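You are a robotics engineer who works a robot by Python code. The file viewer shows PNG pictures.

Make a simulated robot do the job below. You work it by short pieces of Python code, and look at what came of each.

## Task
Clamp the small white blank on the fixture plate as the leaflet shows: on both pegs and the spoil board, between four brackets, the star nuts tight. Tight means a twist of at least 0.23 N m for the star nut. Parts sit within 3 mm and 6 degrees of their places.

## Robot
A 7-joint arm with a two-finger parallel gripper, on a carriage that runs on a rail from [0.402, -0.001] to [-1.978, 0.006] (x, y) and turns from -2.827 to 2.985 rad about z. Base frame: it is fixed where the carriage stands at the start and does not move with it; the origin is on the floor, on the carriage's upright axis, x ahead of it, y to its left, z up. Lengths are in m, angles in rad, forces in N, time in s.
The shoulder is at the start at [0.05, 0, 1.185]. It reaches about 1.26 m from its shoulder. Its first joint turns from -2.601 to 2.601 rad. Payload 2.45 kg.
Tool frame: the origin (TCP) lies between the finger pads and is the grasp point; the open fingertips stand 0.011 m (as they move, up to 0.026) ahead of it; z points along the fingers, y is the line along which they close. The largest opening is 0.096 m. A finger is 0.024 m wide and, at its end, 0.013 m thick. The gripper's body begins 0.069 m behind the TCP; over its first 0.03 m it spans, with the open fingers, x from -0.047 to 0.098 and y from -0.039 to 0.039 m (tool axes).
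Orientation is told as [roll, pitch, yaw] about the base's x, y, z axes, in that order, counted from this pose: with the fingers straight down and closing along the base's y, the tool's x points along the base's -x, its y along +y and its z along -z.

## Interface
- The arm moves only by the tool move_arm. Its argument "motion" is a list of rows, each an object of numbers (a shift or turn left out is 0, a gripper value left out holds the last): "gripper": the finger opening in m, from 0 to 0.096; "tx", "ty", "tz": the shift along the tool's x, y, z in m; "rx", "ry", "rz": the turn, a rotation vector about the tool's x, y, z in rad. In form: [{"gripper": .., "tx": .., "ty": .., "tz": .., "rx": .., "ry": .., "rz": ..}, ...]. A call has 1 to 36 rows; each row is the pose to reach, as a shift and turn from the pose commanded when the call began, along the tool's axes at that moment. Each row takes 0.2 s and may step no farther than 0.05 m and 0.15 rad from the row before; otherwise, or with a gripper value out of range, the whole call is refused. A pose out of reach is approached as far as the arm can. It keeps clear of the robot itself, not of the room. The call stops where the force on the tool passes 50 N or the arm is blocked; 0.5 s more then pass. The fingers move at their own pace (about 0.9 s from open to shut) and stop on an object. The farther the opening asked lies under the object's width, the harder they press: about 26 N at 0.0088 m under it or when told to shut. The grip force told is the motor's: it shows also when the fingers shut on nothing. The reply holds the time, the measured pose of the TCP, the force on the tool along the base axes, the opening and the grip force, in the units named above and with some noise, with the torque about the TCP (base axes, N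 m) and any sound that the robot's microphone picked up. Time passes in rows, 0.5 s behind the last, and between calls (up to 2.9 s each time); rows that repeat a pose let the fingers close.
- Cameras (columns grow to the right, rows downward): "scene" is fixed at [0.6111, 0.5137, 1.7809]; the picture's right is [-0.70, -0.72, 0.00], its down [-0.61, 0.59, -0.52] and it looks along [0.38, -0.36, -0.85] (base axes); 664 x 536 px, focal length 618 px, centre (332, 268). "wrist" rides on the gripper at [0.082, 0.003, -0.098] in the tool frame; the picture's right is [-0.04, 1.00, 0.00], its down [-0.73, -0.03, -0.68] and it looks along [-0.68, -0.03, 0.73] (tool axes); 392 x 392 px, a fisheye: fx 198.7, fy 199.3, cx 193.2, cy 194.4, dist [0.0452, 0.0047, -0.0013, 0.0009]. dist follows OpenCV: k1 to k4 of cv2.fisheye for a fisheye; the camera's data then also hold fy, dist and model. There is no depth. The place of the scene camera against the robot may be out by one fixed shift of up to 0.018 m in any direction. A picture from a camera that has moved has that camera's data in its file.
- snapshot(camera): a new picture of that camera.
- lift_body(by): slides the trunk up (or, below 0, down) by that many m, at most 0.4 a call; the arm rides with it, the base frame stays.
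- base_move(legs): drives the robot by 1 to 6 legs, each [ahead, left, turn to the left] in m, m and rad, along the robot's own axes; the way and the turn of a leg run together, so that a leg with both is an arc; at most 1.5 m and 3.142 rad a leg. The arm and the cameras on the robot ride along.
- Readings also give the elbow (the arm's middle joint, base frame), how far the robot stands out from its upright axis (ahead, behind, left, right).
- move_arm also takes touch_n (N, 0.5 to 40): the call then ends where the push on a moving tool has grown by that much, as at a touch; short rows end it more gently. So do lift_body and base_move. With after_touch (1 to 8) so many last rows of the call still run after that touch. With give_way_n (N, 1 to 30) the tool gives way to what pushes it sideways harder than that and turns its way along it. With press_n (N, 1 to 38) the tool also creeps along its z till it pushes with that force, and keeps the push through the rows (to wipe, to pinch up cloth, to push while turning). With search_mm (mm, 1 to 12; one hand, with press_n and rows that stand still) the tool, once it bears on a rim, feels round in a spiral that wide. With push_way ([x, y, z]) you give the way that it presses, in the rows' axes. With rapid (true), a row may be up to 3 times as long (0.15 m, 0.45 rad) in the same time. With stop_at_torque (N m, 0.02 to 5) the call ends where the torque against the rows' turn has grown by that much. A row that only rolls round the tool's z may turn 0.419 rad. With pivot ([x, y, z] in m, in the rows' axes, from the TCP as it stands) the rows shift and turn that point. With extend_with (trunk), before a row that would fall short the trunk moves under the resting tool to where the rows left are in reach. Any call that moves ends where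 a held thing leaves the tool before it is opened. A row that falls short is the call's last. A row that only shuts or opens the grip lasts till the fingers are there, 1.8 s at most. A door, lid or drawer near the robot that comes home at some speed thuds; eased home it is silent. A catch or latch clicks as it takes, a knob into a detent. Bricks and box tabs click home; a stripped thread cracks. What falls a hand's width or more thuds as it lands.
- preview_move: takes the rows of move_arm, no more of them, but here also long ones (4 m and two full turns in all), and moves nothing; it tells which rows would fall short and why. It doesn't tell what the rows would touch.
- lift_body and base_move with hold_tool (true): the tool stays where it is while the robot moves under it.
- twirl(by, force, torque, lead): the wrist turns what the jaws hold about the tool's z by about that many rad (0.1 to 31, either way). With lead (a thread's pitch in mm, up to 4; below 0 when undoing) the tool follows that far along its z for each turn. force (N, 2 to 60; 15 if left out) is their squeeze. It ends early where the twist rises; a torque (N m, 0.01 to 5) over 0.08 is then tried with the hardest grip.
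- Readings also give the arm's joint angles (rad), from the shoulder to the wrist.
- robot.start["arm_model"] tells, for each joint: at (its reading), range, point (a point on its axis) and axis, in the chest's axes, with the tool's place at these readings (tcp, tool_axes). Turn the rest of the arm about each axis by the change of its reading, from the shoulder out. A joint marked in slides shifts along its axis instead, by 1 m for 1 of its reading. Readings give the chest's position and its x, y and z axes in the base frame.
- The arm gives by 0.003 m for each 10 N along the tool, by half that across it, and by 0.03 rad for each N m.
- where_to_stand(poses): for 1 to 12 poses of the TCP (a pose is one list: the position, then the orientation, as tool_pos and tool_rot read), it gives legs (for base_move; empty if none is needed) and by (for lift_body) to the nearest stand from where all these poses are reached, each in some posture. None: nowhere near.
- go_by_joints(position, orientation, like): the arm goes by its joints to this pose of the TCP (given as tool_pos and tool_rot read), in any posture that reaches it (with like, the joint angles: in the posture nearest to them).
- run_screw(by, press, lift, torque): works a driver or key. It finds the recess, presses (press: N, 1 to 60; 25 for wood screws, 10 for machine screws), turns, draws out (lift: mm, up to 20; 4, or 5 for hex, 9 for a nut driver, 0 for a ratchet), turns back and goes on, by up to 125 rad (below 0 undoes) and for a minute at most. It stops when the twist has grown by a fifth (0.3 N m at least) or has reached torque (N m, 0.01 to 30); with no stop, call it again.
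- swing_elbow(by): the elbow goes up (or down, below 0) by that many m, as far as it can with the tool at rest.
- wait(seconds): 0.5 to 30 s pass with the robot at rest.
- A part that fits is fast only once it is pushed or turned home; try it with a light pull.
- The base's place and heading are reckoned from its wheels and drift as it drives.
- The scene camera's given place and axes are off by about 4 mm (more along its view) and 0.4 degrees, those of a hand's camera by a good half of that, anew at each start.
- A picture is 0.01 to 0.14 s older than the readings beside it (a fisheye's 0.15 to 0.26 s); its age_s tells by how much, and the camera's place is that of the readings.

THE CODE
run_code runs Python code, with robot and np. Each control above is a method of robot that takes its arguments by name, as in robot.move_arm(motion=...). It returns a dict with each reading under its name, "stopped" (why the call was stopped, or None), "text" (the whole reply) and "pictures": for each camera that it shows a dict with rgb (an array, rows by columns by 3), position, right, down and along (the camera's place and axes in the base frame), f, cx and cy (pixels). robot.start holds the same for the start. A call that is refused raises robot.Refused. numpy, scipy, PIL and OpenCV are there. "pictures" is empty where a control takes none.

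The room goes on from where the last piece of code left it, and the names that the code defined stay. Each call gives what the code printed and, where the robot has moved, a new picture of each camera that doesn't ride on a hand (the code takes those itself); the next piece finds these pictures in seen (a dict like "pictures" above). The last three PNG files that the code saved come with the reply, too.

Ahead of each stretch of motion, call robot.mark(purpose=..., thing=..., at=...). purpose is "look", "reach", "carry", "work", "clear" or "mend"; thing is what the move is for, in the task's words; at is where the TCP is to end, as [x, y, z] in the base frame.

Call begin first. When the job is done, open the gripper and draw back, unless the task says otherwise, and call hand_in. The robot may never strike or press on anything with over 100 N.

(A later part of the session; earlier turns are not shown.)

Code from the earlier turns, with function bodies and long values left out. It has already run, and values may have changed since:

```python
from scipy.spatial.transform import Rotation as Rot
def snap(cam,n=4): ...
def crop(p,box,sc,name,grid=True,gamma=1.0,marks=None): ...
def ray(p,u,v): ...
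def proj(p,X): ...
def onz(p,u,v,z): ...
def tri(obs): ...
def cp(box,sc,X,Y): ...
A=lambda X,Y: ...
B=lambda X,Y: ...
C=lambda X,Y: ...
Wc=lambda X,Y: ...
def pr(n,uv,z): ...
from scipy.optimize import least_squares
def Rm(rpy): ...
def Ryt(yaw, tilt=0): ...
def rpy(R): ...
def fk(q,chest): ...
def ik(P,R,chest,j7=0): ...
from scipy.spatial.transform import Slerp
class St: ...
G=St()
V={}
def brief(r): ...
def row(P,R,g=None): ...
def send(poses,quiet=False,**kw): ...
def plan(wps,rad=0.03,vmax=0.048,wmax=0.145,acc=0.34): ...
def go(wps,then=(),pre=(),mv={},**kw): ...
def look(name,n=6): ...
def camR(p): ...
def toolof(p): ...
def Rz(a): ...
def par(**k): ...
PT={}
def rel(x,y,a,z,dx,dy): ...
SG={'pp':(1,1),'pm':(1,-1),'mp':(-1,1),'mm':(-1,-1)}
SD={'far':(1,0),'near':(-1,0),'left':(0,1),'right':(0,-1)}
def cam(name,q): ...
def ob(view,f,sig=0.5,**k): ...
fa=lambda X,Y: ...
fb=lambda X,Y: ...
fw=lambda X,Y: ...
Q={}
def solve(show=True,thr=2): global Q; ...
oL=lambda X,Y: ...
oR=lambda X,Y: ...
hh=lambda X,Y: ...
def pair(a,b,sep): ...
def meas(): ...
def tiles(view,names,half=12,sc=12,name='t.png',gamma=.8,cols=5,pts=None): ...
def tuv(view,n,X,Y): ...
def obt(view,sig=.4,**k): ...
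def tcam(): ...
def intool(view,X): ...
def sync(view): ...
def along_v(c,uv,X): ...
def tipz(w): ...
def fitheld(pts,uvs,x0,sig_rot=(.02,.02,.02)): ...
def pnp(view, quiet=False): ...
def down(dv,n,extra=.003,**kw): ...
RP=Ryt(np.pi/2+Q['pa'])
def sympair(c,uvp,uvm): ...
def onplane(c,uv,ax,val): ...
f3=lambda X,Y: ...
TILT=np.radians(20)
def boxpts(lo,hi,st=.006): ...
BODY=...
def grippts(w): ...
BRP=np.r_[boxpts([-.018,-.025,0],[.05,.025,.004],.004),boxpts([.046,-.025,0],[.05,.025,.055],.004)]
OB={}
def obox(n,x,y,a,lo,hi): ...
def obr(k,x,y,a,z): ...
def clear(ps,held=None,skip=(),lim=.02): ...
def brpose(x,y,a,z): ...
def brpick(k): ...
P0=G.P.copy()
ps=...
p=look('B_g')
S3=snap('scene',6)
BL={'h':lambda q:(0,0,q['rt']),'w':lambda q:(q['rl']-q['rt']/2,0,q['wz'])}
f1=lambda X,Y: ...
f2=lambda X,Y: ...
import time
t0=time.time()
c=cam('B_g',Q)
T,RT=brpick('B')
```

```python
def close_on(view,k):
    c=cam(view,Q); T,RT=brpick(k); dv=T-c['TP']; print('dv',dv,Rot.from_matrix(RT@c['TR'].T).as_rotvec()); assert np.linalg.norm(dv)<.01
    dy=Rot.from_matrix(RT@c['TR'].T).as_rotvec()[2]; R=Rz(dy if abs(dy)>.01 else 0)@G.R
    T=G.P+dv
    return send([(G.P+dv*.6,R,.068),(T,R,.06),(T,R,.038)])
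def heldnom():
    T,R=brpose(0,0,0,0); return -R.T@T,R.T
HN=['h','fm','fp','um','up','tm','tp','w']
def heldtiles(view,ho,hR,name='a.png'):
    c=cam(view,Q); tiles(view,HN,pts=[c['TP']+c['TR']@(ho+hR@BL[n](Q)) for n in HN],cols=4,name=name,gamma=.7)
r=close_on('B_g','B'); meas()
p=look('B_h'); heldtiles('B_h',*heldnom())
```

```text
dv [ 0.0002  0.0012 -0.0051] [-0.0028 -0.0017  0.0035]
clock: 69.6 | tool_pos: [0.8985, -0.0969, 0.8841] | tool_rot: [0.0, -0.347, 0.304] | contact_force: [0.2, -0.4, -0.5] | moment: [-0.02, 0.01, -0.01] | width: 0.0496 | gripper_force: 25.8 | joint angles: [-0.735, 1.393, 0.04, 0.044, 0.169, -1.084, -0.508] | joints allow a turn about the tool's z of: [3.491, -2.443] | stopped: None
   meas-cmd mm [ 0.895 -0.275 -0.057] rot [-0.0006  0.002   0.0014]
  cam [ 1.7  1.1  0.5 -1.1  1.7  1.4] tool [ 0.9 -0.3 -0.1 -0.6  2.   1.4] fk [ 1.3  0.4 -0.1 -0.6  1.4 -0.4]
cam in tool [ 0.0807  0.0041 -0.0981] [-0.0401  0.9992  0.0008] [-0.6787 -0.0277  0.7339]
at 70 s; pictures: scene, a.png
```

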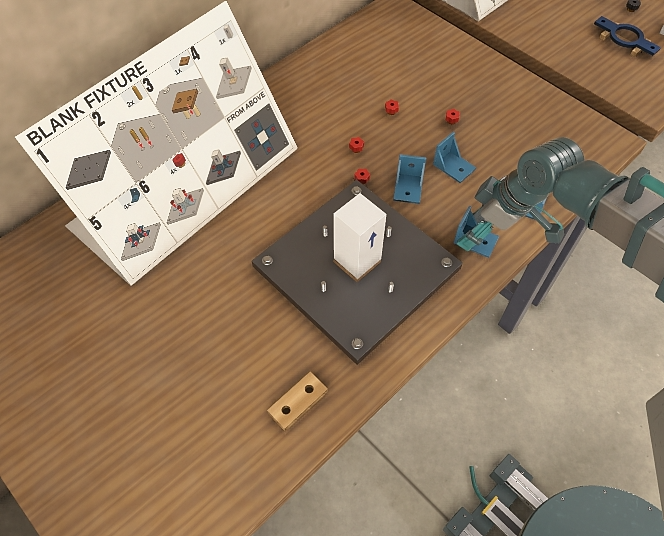

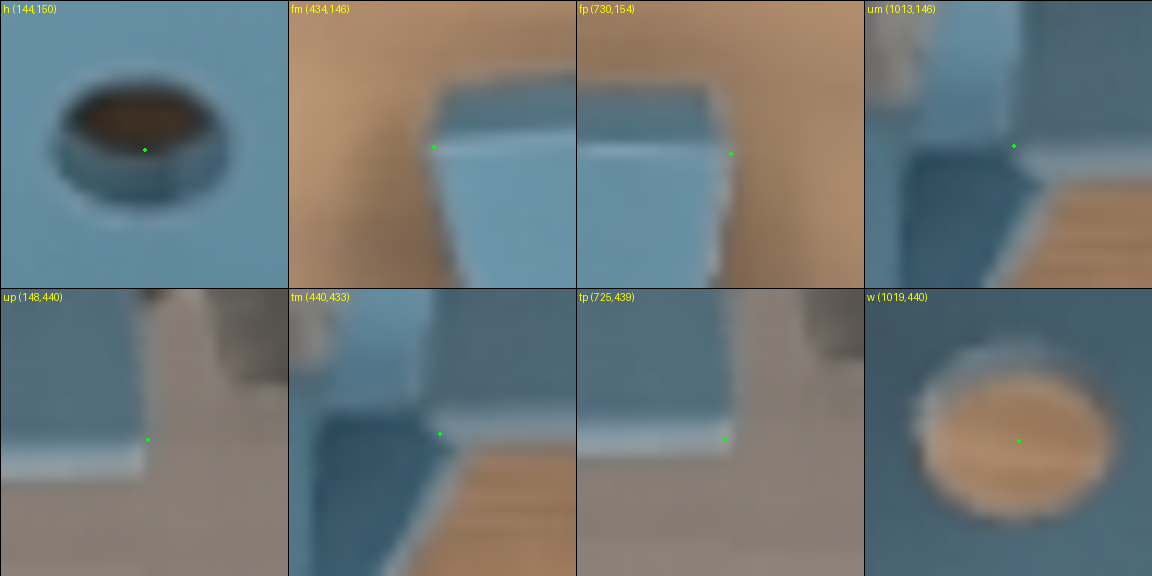

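```python
def fitbr(view,**uv):
    tc=tcam(); o0,R0_=heldnom(); pts=np.array([BL[n](Q) for n in uv])@R0_.T; U=np.array([tuv(view,n,*uv[n]) for n in uv]); sg=np.array([[.2] if n=='h' else [.35] for n in uv])
    def res(x): return np.r_[((proj(tc,Rot.from_rotvec(x[3:]).apply(pts)+o0+x[:3])-U)/sg).ravel(),x[3:]/[.007,.02,.007]]
    s=least_squares(res,np.zeros(6)); print('held dev',(s.x*1e3).round(1),'res',s.fun[:-3].round(1)); return o0+s.x[:3],Rot.from_rotvec(s.x[3:]).as_matrix()@R0_
ho,hR=fitbr('B_h',h=(141,145),fm=(428,146),fp=(725,150),um=(1011,153),up=(146,447),tp=(732,453),w=(1017,444))
YAW={'near':0,'right':np.pi/2,'left':-np.pi/2,'far':np.pi}
def brplace(n,ho,out=0,up=0):
    a=YAW[n]+Q['pa']; R=Ryt(a,TILT); return PT['sb_'+n](Q)+[-out*np.cos(a),-out*np.sin(a),up]-R@ho,R
for s_ in 'wgb': OB.pop('brB'+s_)
T,RT=brplace('right',ho,.005,Q['sh']+.005); T1,_=brplace('right',ho,.045,Q['sh']+.02)
ps=plan([([G.P[0],G.P[1],T1[2]],G.R),(T1,RT),(T,RT)],rad=.025,vmax=.03,wmax=.14,acc=.25)
clear(ps,BRP@hR.T+ho)
```

```text
held dev [ 0.3 -0.2 -0.4 -3.1 -8.9 -3.1] res [-0.1  1.2 -0.2 -0.8  0.6 -0.6 -0.5 -0.   0.9 -0.  -1.1 -1.3  0.3  0.6]
16 rows; fing-table 14mm@1, held-table 7mm@1, held-studright 5mm@16, fing-blank 12mm@16, held-blank 5mm@16
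every row is in reach
at 70 s; pictures: scene
```

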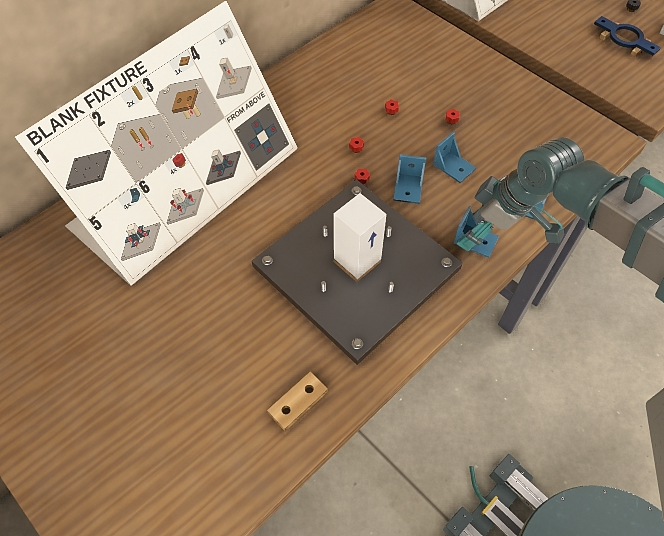

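```python
robot.mark(purpose='carry',thing='first bracket',at=brplace('right',ho)[0].tolist())
r=send(ps); meas()
p=look('B_p'); c=cam('B_p',Q)
FIX=[n for n in PT if n[:3] in('pl_','st_','sb_','Kt_','Kb_')]
crop(p,(0,0,392,392),3,'w.png',marks=np.r_[proj(c,[PT[n](Q) for n in FIX]),proj(tcam(),[ho+hR@BL[n](Q) for n in HN])])
tiles('B_p',['st_far','st_near','sb_far','sb_near','sb_right','pl_pp','pl_mp','pl_pm','pl_mm','n1'])
```

```text
clock: 73.2 | tool_pos: [1.0031, 0.0361, 0.9331] | tool_rot: [0.0, -0.348, 1.561] | contact_force: [-0.6, -0.9, -3.0] | moment: [-0.02, 0.0, -0.01] | width: 0.0496 | gripper_force: 25.5 | joint angles: [-0.887, 1.503, 0.12, 0.124, 0.349, -1.503, -1.581] | joints allow a turn about the tool's z of: [4.538, -1.396] | stopped: None
   meas-cmd mm [ 2.1552 -0.1801  0.0131] rot [-0.0011  0.     -0.0041]
  cam [ 2.3  0.1  0.3  0.1  1.4 -5.2] tool [ 2.2 -0.2  0.  -1.1  0.  -4.1] fk [ 1.3  1.  -0.5 -1.   0.7 -5.7]
cam in tool [ 0.0818  0.0029 -0.0981] [-0.0417  0.9992 -0.0007] [-0.6794 -0.0278  0.7332]
at 73 s; pictures: scene, w.png, t.png
```

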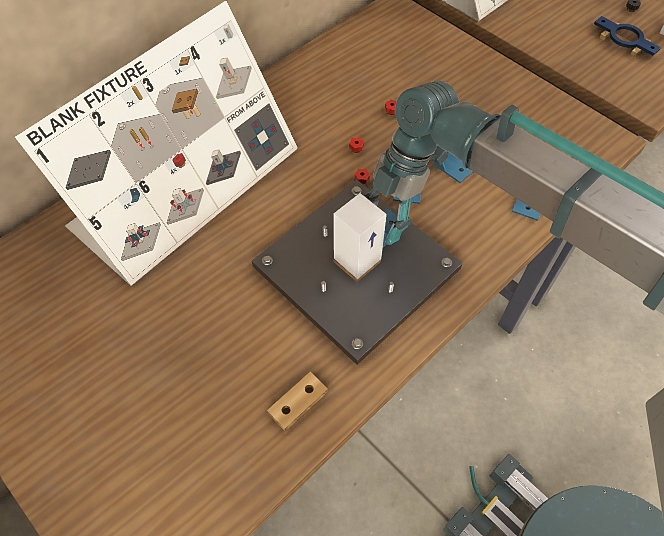

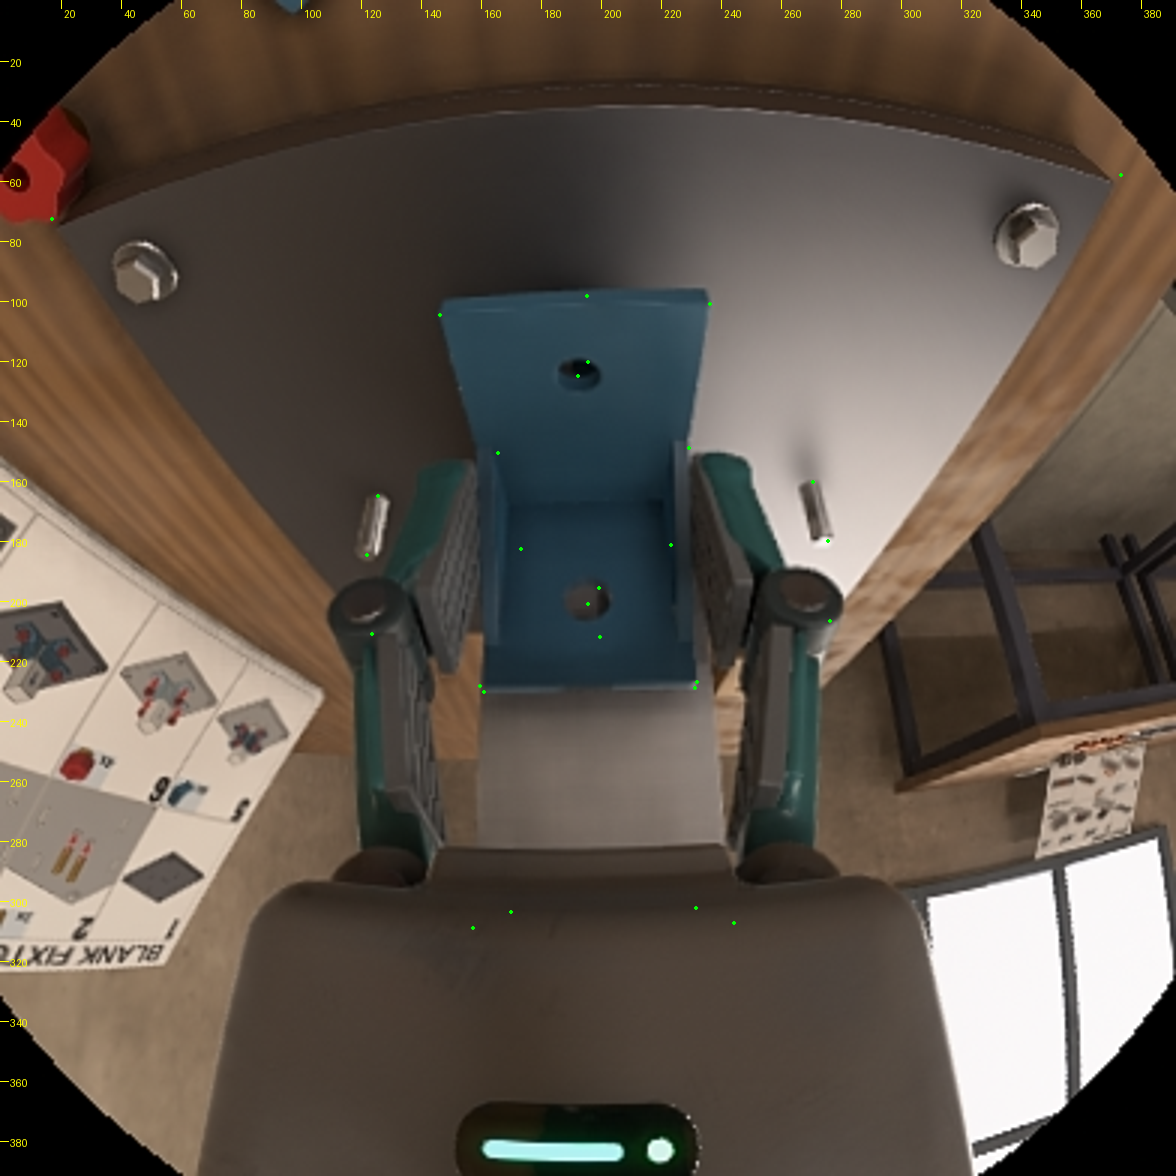

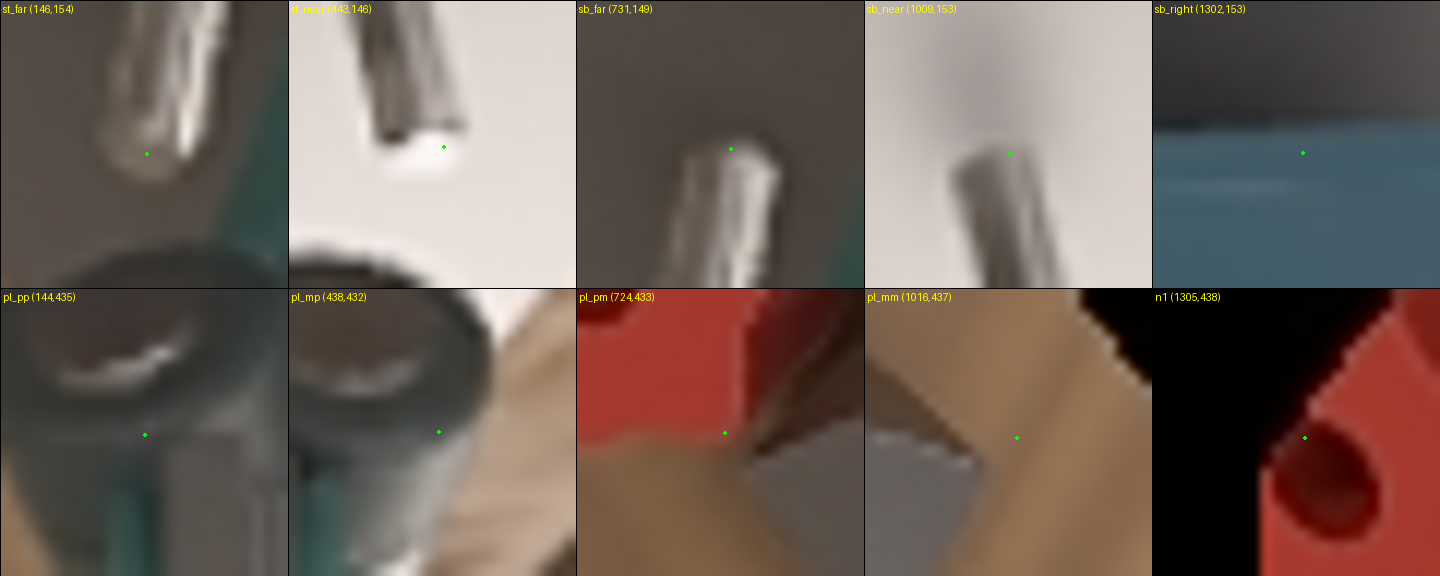

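```python
obt('B_p',.4,st_far=(144,162),st_near=(424,156),pl_pm=(743,462),pl_mm=(980,463),n1=(1326,482))
obt('B_p',.7,sb_far=(731,171),sb_near=(991,176))
solve(show=['px','py','pz','pa','ph','t','m','n1','nh','sr','B_'])
c=cam('B_p',Q); print(PT['st_right'](Q)-(c['TP']+c['TR']@ho))
heldtiles('B_p',ho,hR)
crop(V['B_p'],(176,108,208,140),24,'b.png',gamma=.5,marks=proj(c,PT['st_right'](Q)+.0033*np.c_[np.cos(np.arange(12)*.5236),np.sin(np.arange(12)*.5236),np.zeros(12)]))
```

```text
rms 0.5435130181293498
mx -0.0007±0.0004; my -0.0002±0.0002; mz 0.0021±0.0013; ma 0.0042±0.0013; mb -0.0014±0.0018; mc -0.0016±0.0016; px 1.0015±0.0003; py 0.0969±0.0005; pa -0.0056±0.0013; pz 0.8704±0.0013; ph 0.1299±0.0002; sr 0.0796±0.0002; tz 0.8507±0.0014; nh 0.0209±0.0008; n1x 1.1317±0.0008; n1y -0.0505±0.0007; B_g_0 -0.0000±0.0007; B_g_1 0.0001±0.0005; B_g_2 0.0011±0.0004; B_g_3 0.0001±0.0012; B_g_4 -0.0000±0.0013; B_g_5 -0.0004±0.0013; B_p_0 -0.0009±0.0004; B_p_1 -0.0020±0.0006; B_p_2 0.0006±0.0004; B_p_3 -0.0008±0.0015; B_p_4 -0.0000±0.0013; B_p_5 0.0002±0.0012
[-0.0011  0.0071 -0.0052]
at 73 s; pictures: a.png, b.png
```

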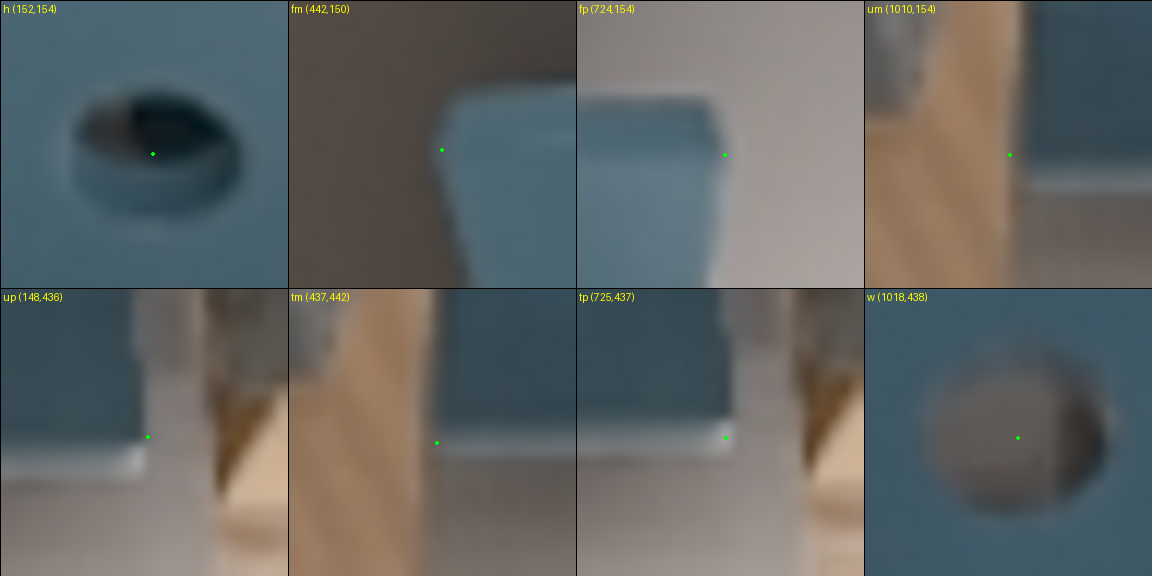

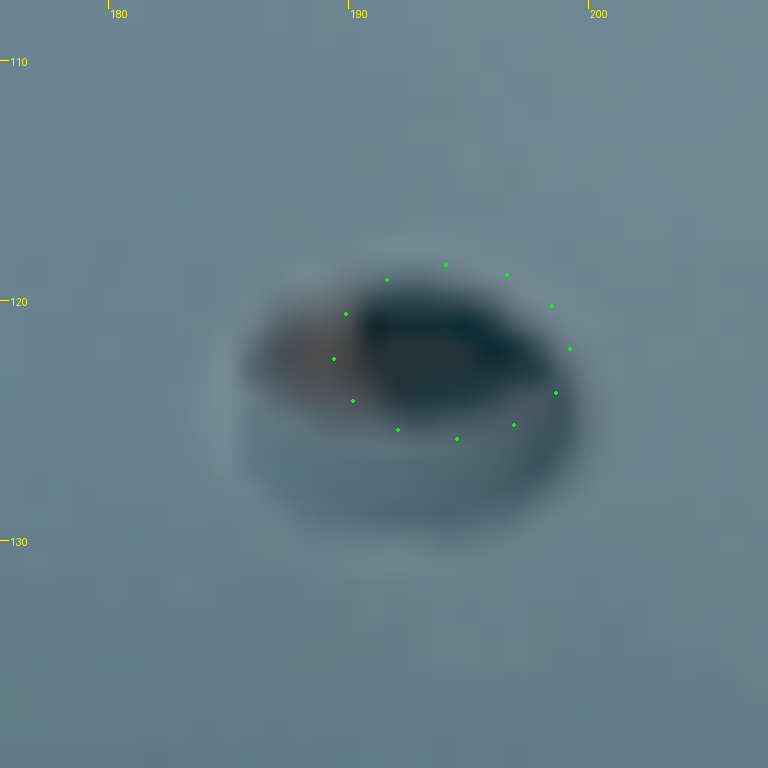

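```python
dv=np.array([-.0014,.0068,-.003])
r=send([(G.P+dv*.6,G.R),(G.P+dv,G.R)]); meas()
p=look('B_q'); tiles('B_q',['st_far','st_near','sb_far','sb_near','sb_right','pl_pm','pl_mm','n1'],cols=4)
crop(V['B_q'],(176,108,208,140),16,'b.png',gamma=.5)
```

```text
clock: 74.3 | tool_pos: [1.001, 0.0425, 0.9287] | tool_rot: [0.0, -0.35, 1.557] | contact_force: [0.8, -0.6, -2.7] | moment: [-0.06, -0.02, -0.01] | width: 0.0496 | gripper_force: 25.7 | joint angles: [-0.897, 1.497, 0.119, 0.124, 0.349, -1.494, -1.574] | joints allow a turn about the tool's z of: [4.538, -1.396] | stopped: None
   meas-cmd mm [ 1.4552 -0.5801 -1.3869] rot [ 0.0009 -0.     -0.0081]
  cam [ 1.7 -1.4 -0.4 -0.7 -0.4 -6.9] tool [ 1.5 -0.6 -1.4  0.9 -0.  -8.1] fk [ 1.4  1.1 -1.8 -0.9  0.6 -5.4]
cam in tool [ 0.0823  0.0027 -0.0993] [-0.0389  0.9993  0.0003] [-0.6774 -0.0266  0.7352]
at 74 s; pictures: scene, t.png, b.png
```

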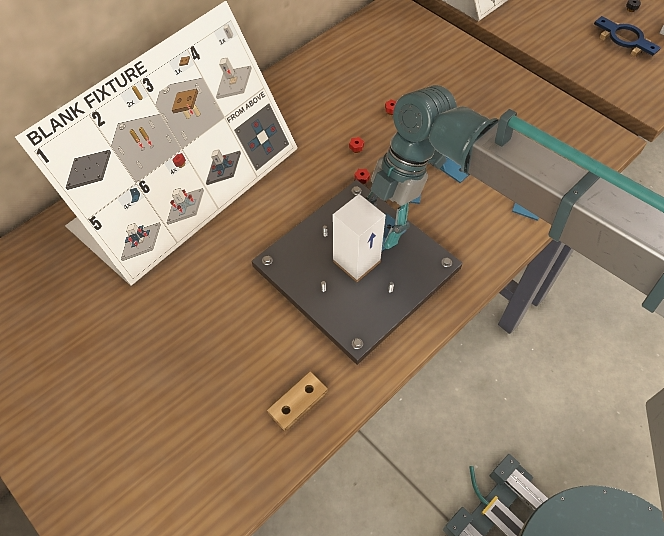

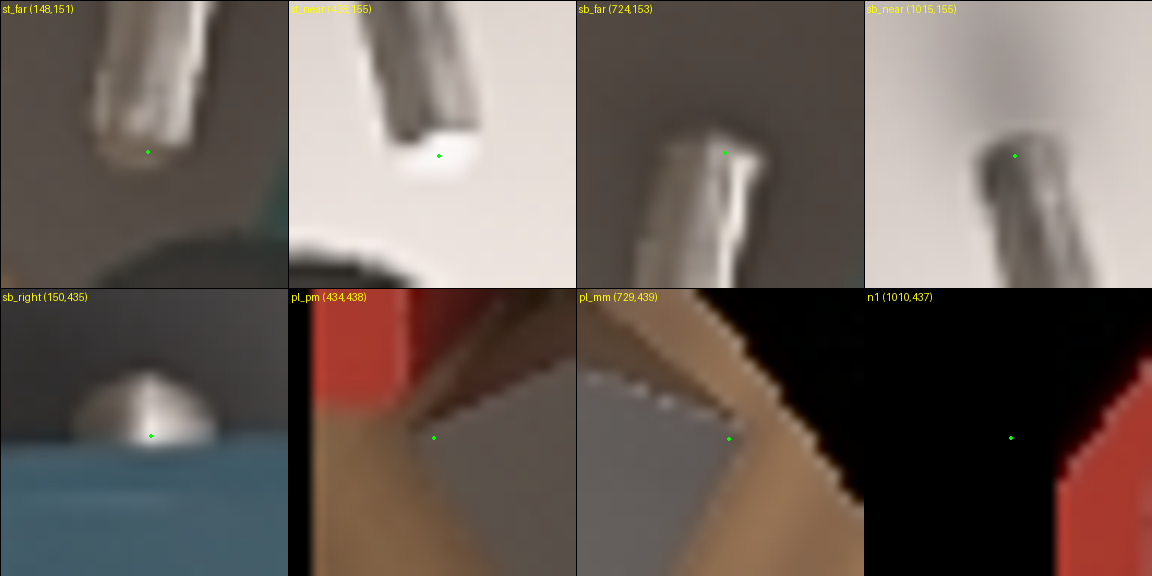

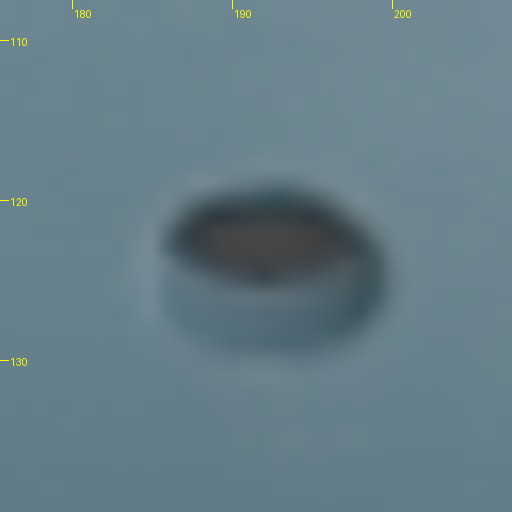

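```python
obt('B_q',.4,st_far=(135,150),st_near=(438,157),pl_pm=(411,433),pl_mm=(749,425))
obt('B_q',.7,sb_far=(712,160),sb_near=(1020,160),sb_right=(144,432))
c=pnp('B_q'); dv=PT['sb_right'](Q)-(c['TP']+c['TR']@ho); print(dv)
assert np.linalg.norm(dv[:2])<.0012
r=down(dv,8,touch_n=5); meas()
p=look('B_i'); crop(p,(130,85,260,245),7,'a.png',gamma=.7)
```

```text
pnp [-0.4  1.3 -1.   0.4 -0.4 -0.1] res [ 0.3  0.8  0.8  0.2 -0.1 -0.2 -0.9  0.4  0.2 -0.8 -0.3 -0.5 -0.1 -0.6] TP [1.0008 0.043  0.9287] [-0.0009 -0.3488  1.5584]
[ 0.0004 -0.0016 -0.0246]
Traceback (most recent call last):
  File "code47", line 5, in <module>
    assert np.linalg.norm(dv[:2])<.0012
           ^^^^^^^^^^^^^^^^^^^^^^^^^^^^
AssertionError
at 74 s; pictures: none, as the robot has not moved
```

```python
def drop(dv,first=0.0,n=7,extra=.003,**kw):
    P0=G.P.copy(); dz=dv[2]-extra
    return send([(P0+[dv[0],dv[1],first+(dz-first)*i/n],G.R) for i in range(n+1)],**kw)
r=drop(np.array([.0003,-.0013,dv[2]]),touch_n=5); meas()
p=look('B_i'); crop(p,(130,85,260,245),7,'a.png',gamma=.7)
```

```text
clock: 76.7 | tool_pos: [1.0016, 0.0427, 0.9049] | tool_rot: [0.002, -0.348, 1.559] | contact_force: [0.4, 0.2, -2.7] | moment: [-0.04, -0.02, -0.02] | width: 0.0496 | gripper_force: 25.9 | joint angles: [-0.895, 1.463, 0.12, 0.124, 0.351, -1.463, -1.588] | joints allow a turn about the tool's z of: [4.538, -1.396] | stopped in row 8: the force on the tool changed by as much as was asked; the commanded pose now lies on the row's line, as far along as the tool got | stopped: stopped in row 8: the force on the tool changed by as much as was asked; the commanded pose now lies on the row's line, as far along as the tool got
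   meas-cmd mm [0. 0. 0.] rot [0. 0. 0.]
  cam [-1.1 -1.7 -0.3 -0.2  0.1  1. ] tool [0. 0. 0. 0. 0. 0.] fk [-1.9  0.2 -0.4  0.9 -1.2  0.5]
cam in tool [ 0.0837  0.004  -0.0983] [-0.0393  0.9992 -0.0001] [-0.6784 -0.0266  0.7342]
at 77 s; pictures: scene, a.png
```

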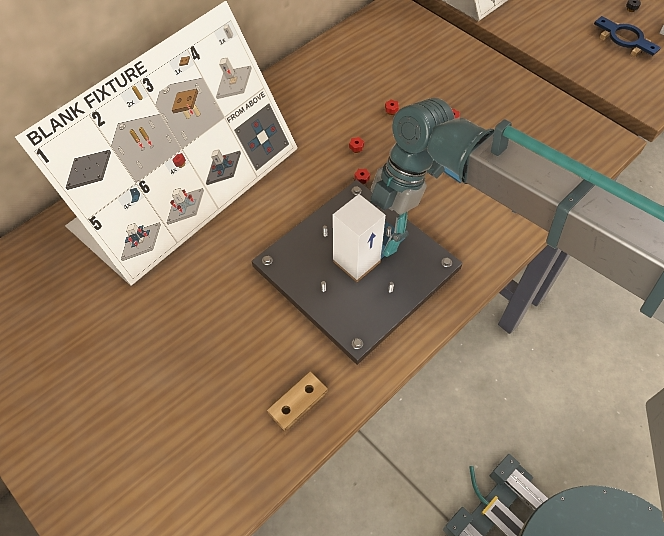

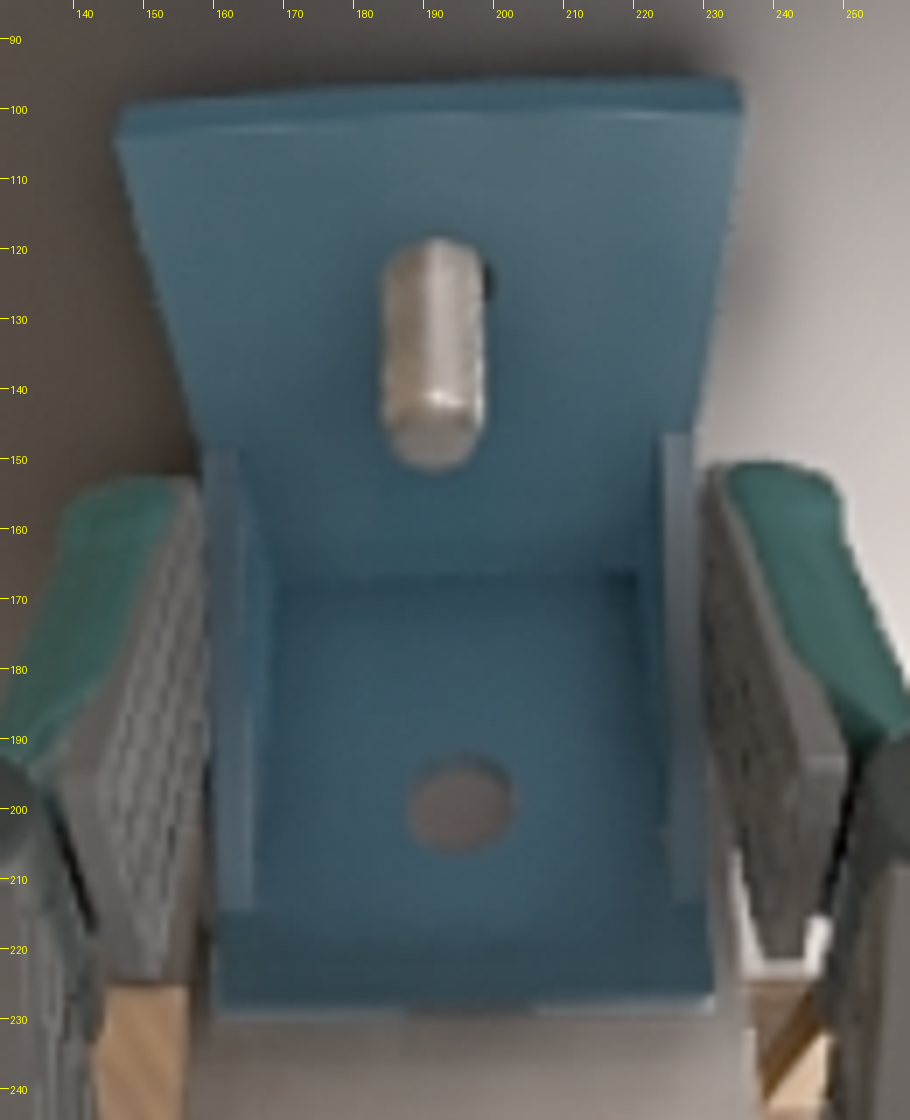

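```python
def resync(Rbel,view,k=.4):
    p=V[view]; P,R=toolof(p); G.P=.6*p['P']+.4*P; Rme=Rot.from_matrix([R,p['R']]).mean().as_matrix()
    G.R=Slerp([0,1],Rot.from_matrix([Rbel,Rme]))(k).as_matrix()
def placed(n): s_=PT['sb_'+n](Q); obr(n,s_[0],s_[1],YAW[n]+Q['pa'],s_[2])
def mind(ps,held=None,skip=()):
    m=1
    for P,R,g in ps:
        parts=grippts(max(g,G.last['width']) if held is not None else g)
        if held is not None: parts['held']=held
        X=np.vstack(list(parts.values()))@R.T+P
        for on,(o,M,lo,hi) in OB.items():
            if on.startswith(tuple(skip)): continue
            Y=(X-o)@M; m=min(m,np.linalg.norm(np.maximum(0,np.maximum(lo-Y,Y-hi)),axis=1).min())
    return m
resync(RT,'B_i'); placed('right')
T,RC=brpick('C'); P0=G.P.copy(); G.g=.072
back=P0+[0,-.035,.065]
ps=plan([(back,G.R,.072),(T+[0,0,.095],RC),(T+[0,0,.005],RC)],rad=.028,vmax=.036,acc=.2)
clear(ps); assert mind(ps)>.005
robot.mark(purpose='clear',thing='first bracket',at=back.tolist())
send([(G.P,G.R,.072)],quiet=True)
robot.mark(purpose='reach',thing='second bracket',at=T.tolist())
r=send(ps); meas()
p=look('C_g'); crop(p,(0,0,392,392),3,'w.png'); tiles('C_g',['C'+n for n in HN]+['n3','n4'],gamma=.7)
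```

```text
20 rows; box-blank 13mm@1, fing-plate 18mm@1, fing-blank 13mm@1, fing-brrightw 11mm@1, fing-brrightg 11mm@1, fing-brrightb 17mm@1, fing-brCw 11mm@19, fing-brDw 12mm@18, fing-brCg 11mm@19, fing-brDg 12mm@19, fing-table 17mm@20, fing-brCb 17mm@20
every row is in reach
clock: 81.9 | tool_pos: [1.0366, -0.2039, 0.8894] | tool_rot: [0.003, -0.348, 0.016] | contact_force: [0.4, 0.0, -0.5] | moment: [-0.02, 0.01, 0.01] | width: 0.0718 | gripper_force: 0.1 | joint angles: [-0.637, 1.436, 0.112, 0.115, 0.105, -1.101, -0.295] | joints allow a turn about the tool's z of: [3.316, -2.618] | stopped: None
   meas-cmd mm [ 0.2117  0.9992 -0.3436] rot [0.0028 0.0011 0.0058]
  cam [-0.9  0.4 -0.8  4.3  0.7  5.1] tool [ 0.2  1.  -0.3  2.8  1.1  5.8] fk [-3.1  1.8 -1.6  4.5 -0.4  5.1]
cam in tool [ 0.0833  0.0024 -0.098 ] [-0.0414  0.9991 -0.0009] [-0.6788 -0.0274  0.7338]
at 82 s; pictures: scene, w.png, t.png
```

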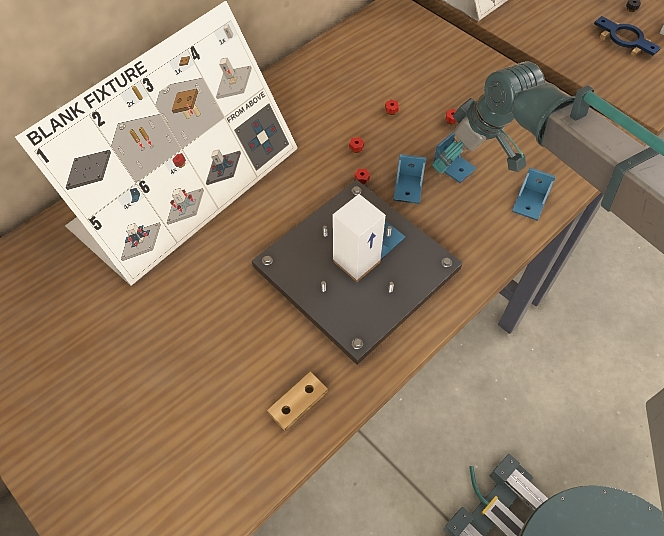

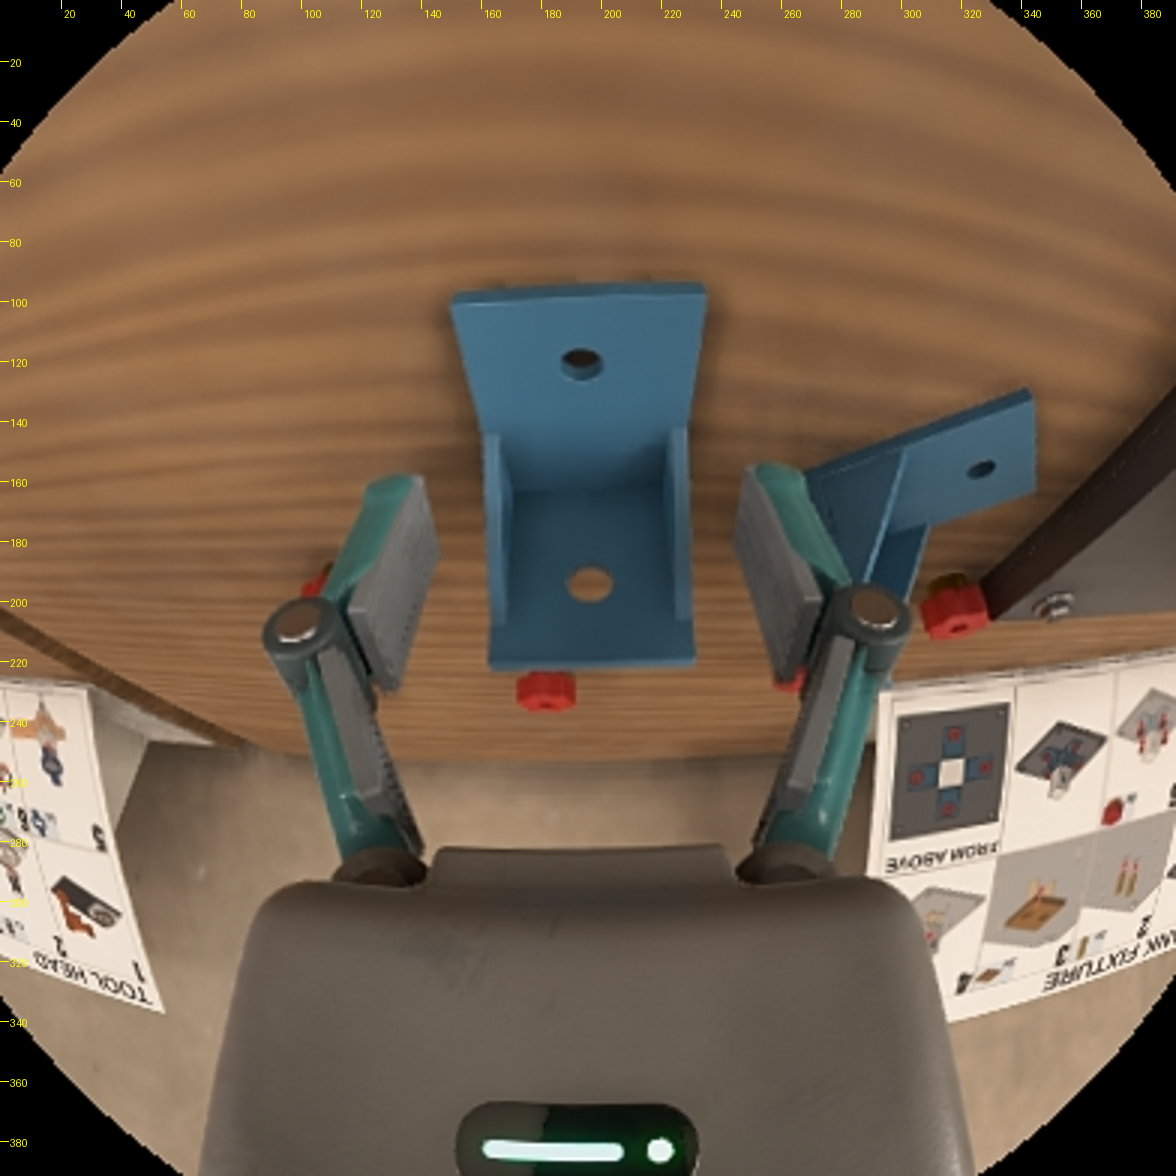

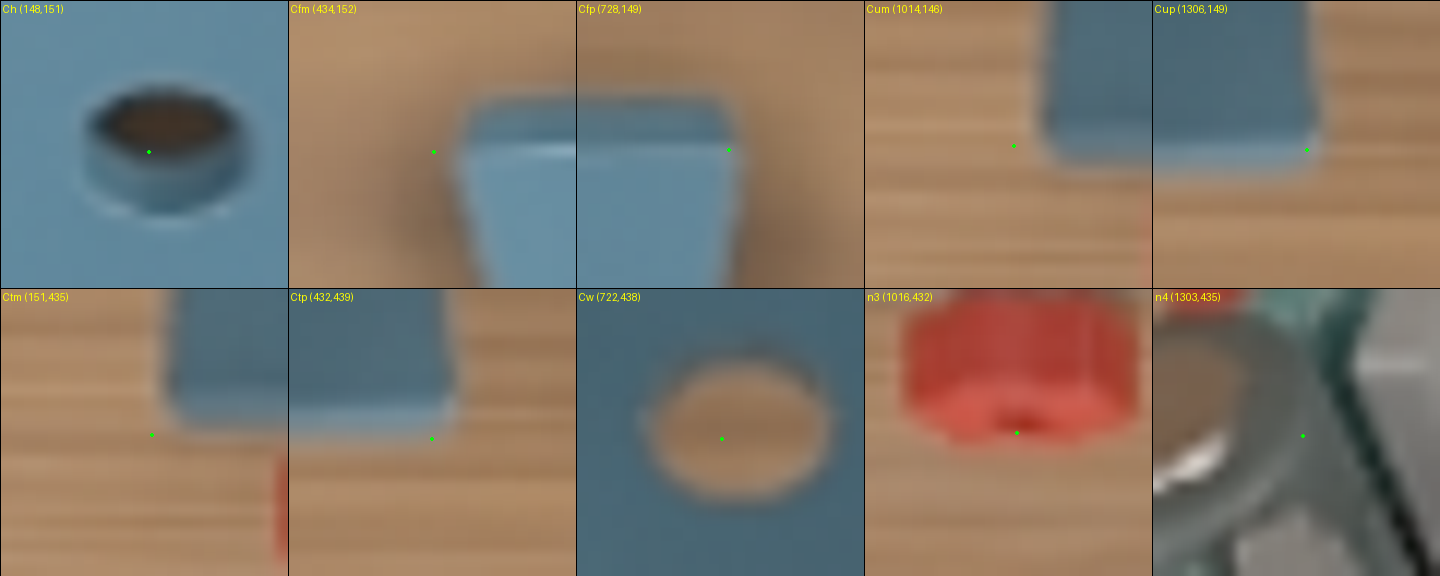

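```python
obt('C_g',.3,Ch=(167,151),Cfm=(458,153),Cfp=(740,147),Cum=(1038,138),Cup=(1322,137),Ctm=(175,428),Ctp=(452,431),Cw=(739,430))
obt('C_g',.5,n3=(1021,421)); ob('C_g',fw,.6,Dh=(981,469),n1=(960,628),Dfp=(1036,490))
solve(show=['rC','n','m','rl','rf'])
r=close_on('C_g','C'); meas()
p=look('C_h'); heldtiles('C_h',*heldnom())
```

```text
rms 0.5392752268081596
mx -0.0007±0.0004; my -0.0002±0.0002; mz 0.0025±0.0012; ma 0.0043±0.0013; mb -0.0014±0.0017; mc -0.0017±0.0015; rl 0.0496±0.0004; rf 0.0178±0.0002; nh 0.0205±0.0005; rCx 1.0131±0.0006; rCy -0.2049±0.0006; rCa 0.0166±0.0030; n1x 1.1322±0.0007; n1y -0.0504±0.0006; n2x 1.1957±0.0010; n2y -0.1005±0.0010; n3x 1.2174±0.0011; n3y -0.2271±0.0009; n4x 1.1123±0.0010; n4y -0.2950±0.0012
dv [ 0.0017  0.0007 -0.0054] [-0.005  -0.0005  0.0006]
clock: 83.1 | tool_pos: [1.0362, -0.2052, 0.8842] | tool_rot: [0.003, -0.348, 0.016] | contact_force: [-0.8, 0.2, -0.2] | moment: [-0.02, -0.03, -0.02] | width: 0.0498 | gripper_force: 25.7 | joint angles: [-0.639, 1.429, 0.113, 0.117, 0.103, -1.094, -0.295] | joints allow a turn about the tool's z of: [3.316, -2.618] | stopped: None
   meas-cmd mm [-1.8832 -0.9901 -0.1073] rot [0.0028 0.0011 0.0058]
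  cam [-1.  -0.2 -0.5  3.2  0.2  5.1] tool [-1.9 -1.  -0.1  2.8  1.1  5.8] fk [-2.5  1.6 -1.5  2.5  0.1  6.6]
cam in tool [ 0.0814  0.0038 -0.0973] [-0.041   0.9991  0.0001] [-0.6793 -0.0279  0.7334]
at 83 s; pictures: scene, a.png
```

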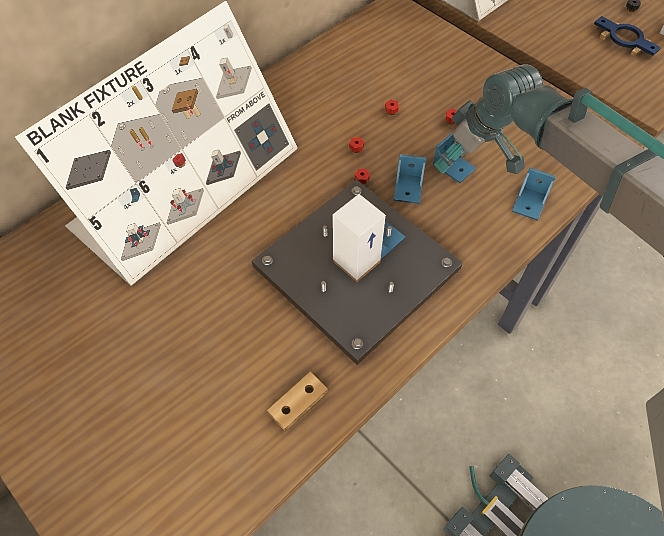

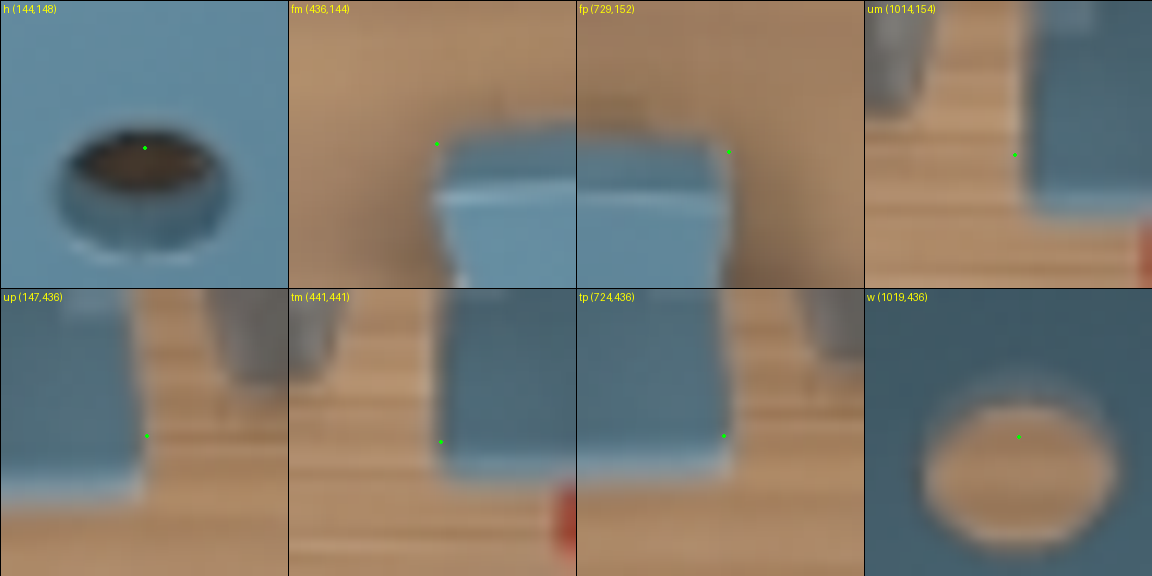

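```python
ho,hR=fitbr('C_h',h=(144,192),fm=(434,197),fp=(728,204),um=(1021,190),up=(144,475),tm=(447,479),tp=(728,475),w=(1019,474))
for s_ in 'wgb': OB.pop('brC'+s_)
T,RT=brplace('near',ho,.004,Q['sh']+.006); T1,_=brplace('near',ho,.05,Q['sh']+.025)
ps=plan([([G.P[0],G.P[1],T1[2]+.008],G.R),(T1,RT),(T,RT)],rad=.03,vmax=.036,acc=.2)
held=BRP@hR.T+ho; clear(ps,held); assert mind(ps[2:-3],held)>.009
robot.mark(purpose='carry',thing='second bracket',at=brplace('near',ho)[0].tolist())
r=send(ps); meas()
p=look('C_p'); c=cam('C_p',Q)
tiles('C_p',['st_left','st_right','sb_left','sb_right','sb_near','pl_mp','pl_mm','st_near'],cols=4,gamma=.7)
heldtiles('C_p',ho,hR)
```

```text
held dev [-2.  -0.1 -1.3 -1.5  2.6 -3.1] res [ 0.2  0.9  0.  -0.4  0.1 -0.7 -0.5  0.6  0.6 -0.2 -0.3 -0.2 -0.9 -0.6  0.5 -0.1]
17 rows; fing-table 14mm@1, held-table 9mm@1, held-studnear 6mm@17, fing-blank 13mm@17, held-blank 4mm@17, held-brrightw 10mm@17, held-brrightg 10mm@17, fing-brrightw 17mm@17, fing-brrightg 19mm@17
every row is in reach
clock: 87.1 | tool_pos: [0.9387, 0.0979, 0.935] | tool_rot: [0.0, -0.346, -0.003] | contact_force: [0.4, 0.2, -2.7] | moment: [0.0, -0.01, 0.0] | width: 0.0498 | gripper_force: 25.7 | joint angles: [-1.122, 1.491, 0.059, 0.063, -0.089, -1.154, 0.264] | joints allow a turn about the tool's z of: [2.618, -3.142] | stopped: None
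   meas-cmd mm [-1.402   0.5314  2.3027] rot [0.     0.0031 0.0023]
  cam [-1.7  1.3  1.7 -0.9  2.4  1. ] tool [-1.4  0.5  2.3  0.   3.1  2.3] fk [-3.2  0.4  1.2  0.4  1.3  0.8]
cam in tool [ 0.0825  0.004  -0.0975] [-0.0411  0.9992  0.0015] [-0.6791 -0.029   0.7336]
at 87 s; pictures: scene, t.png, a.png
```

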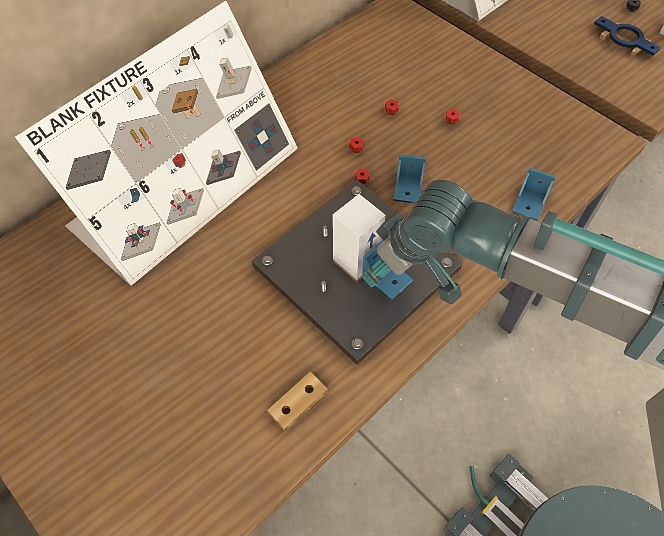

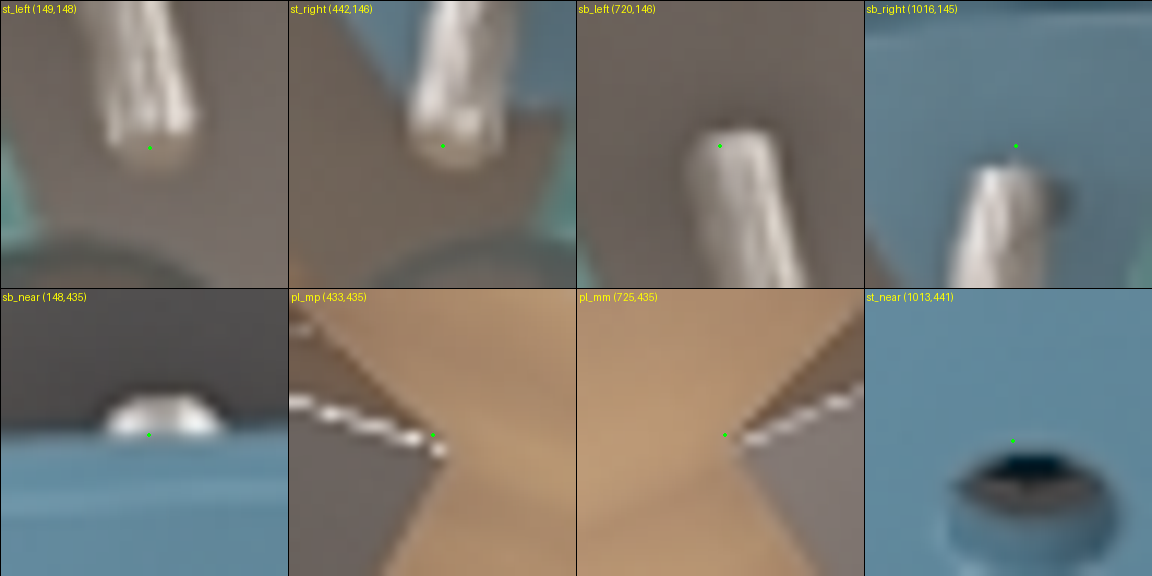

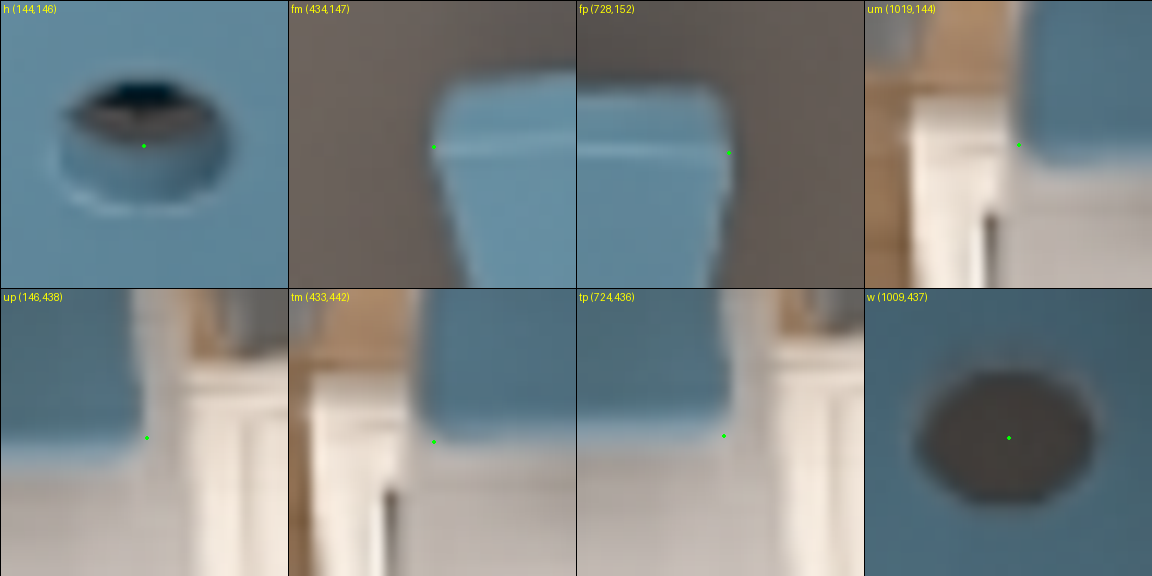

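```python
obt('C_p',.4,st_left=(155,153),st_right=(452,151),pl_mp=(456,451),pl_mm=(733,445))
obt('C_p',.7,sb_left=(731,156),sb_near=(165,448))
c=pnp('C_p'); dv=PT['st_near'](Q)-(c['TP']+c['TR']@ho); print(dv)
assert abs(dv[0]-.005)<.003 and abs(dv[1])<.003
dv=dv+[-.0003,0,.003]
r=send([(G.P+dv*.6,G.R),(G.P+dv,G.R)]); meas()
p=look('C_q'); tiles('C_q',['st_left','st_right','sb_left','sb_right','sb_near','pl_mp','pl_mm','st_near'],cols=4,gamma=.7)
```

```text
pnp [-0.4 -0.9 -0.7 -0.6 -0.9 -0.1] res [ 1.1  0.8  0.1  0.6 -1.5 -0.2 -0.2 -0.7 -0.1 -0.1 -0.1 -0.3] TP [0.938  0.0978 0.9337] [-0.0016 -0.3475 -0.0038]
[ 0.0061 -0.0004 -0.007 ]
clock: 87.8 | tool_pos: [0.9449, 0.0961, 0.9301] | tool_rot: [0.0, -0.346, -0.003] | contact_force: [-0.3, -0.7, -2.8] | moment: [0.0, 0.05, 0.0] | width: 0.0498 | gripper_force: 25.4 | joint angles: [-1.119, 1.484, 0.063, 0.066, -0.089, -1.147, 0.26] | joints allow a turn about the tool's z of: [2.618, -3.142] | stopped: None
   meas-cmd mm [-1.0456 -0.9149  1.4214] rot [0.     0.0031 0.0023]
  cam [-1.2  1.   1.7 -0.3  1.6  2.1] tool [-1.  -0.9  1.4  0.   3.1  2.3] fk [-2.2  0.5  0.5 -0.9  1.4  2.2]
cam in tool [ 0.0822  0.005  -0.0982] [-0.0403  0.9992  0.0005] [-0.6796 -0.0278  0.733 ]
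at 88 s; pictures: scene, t.png
```

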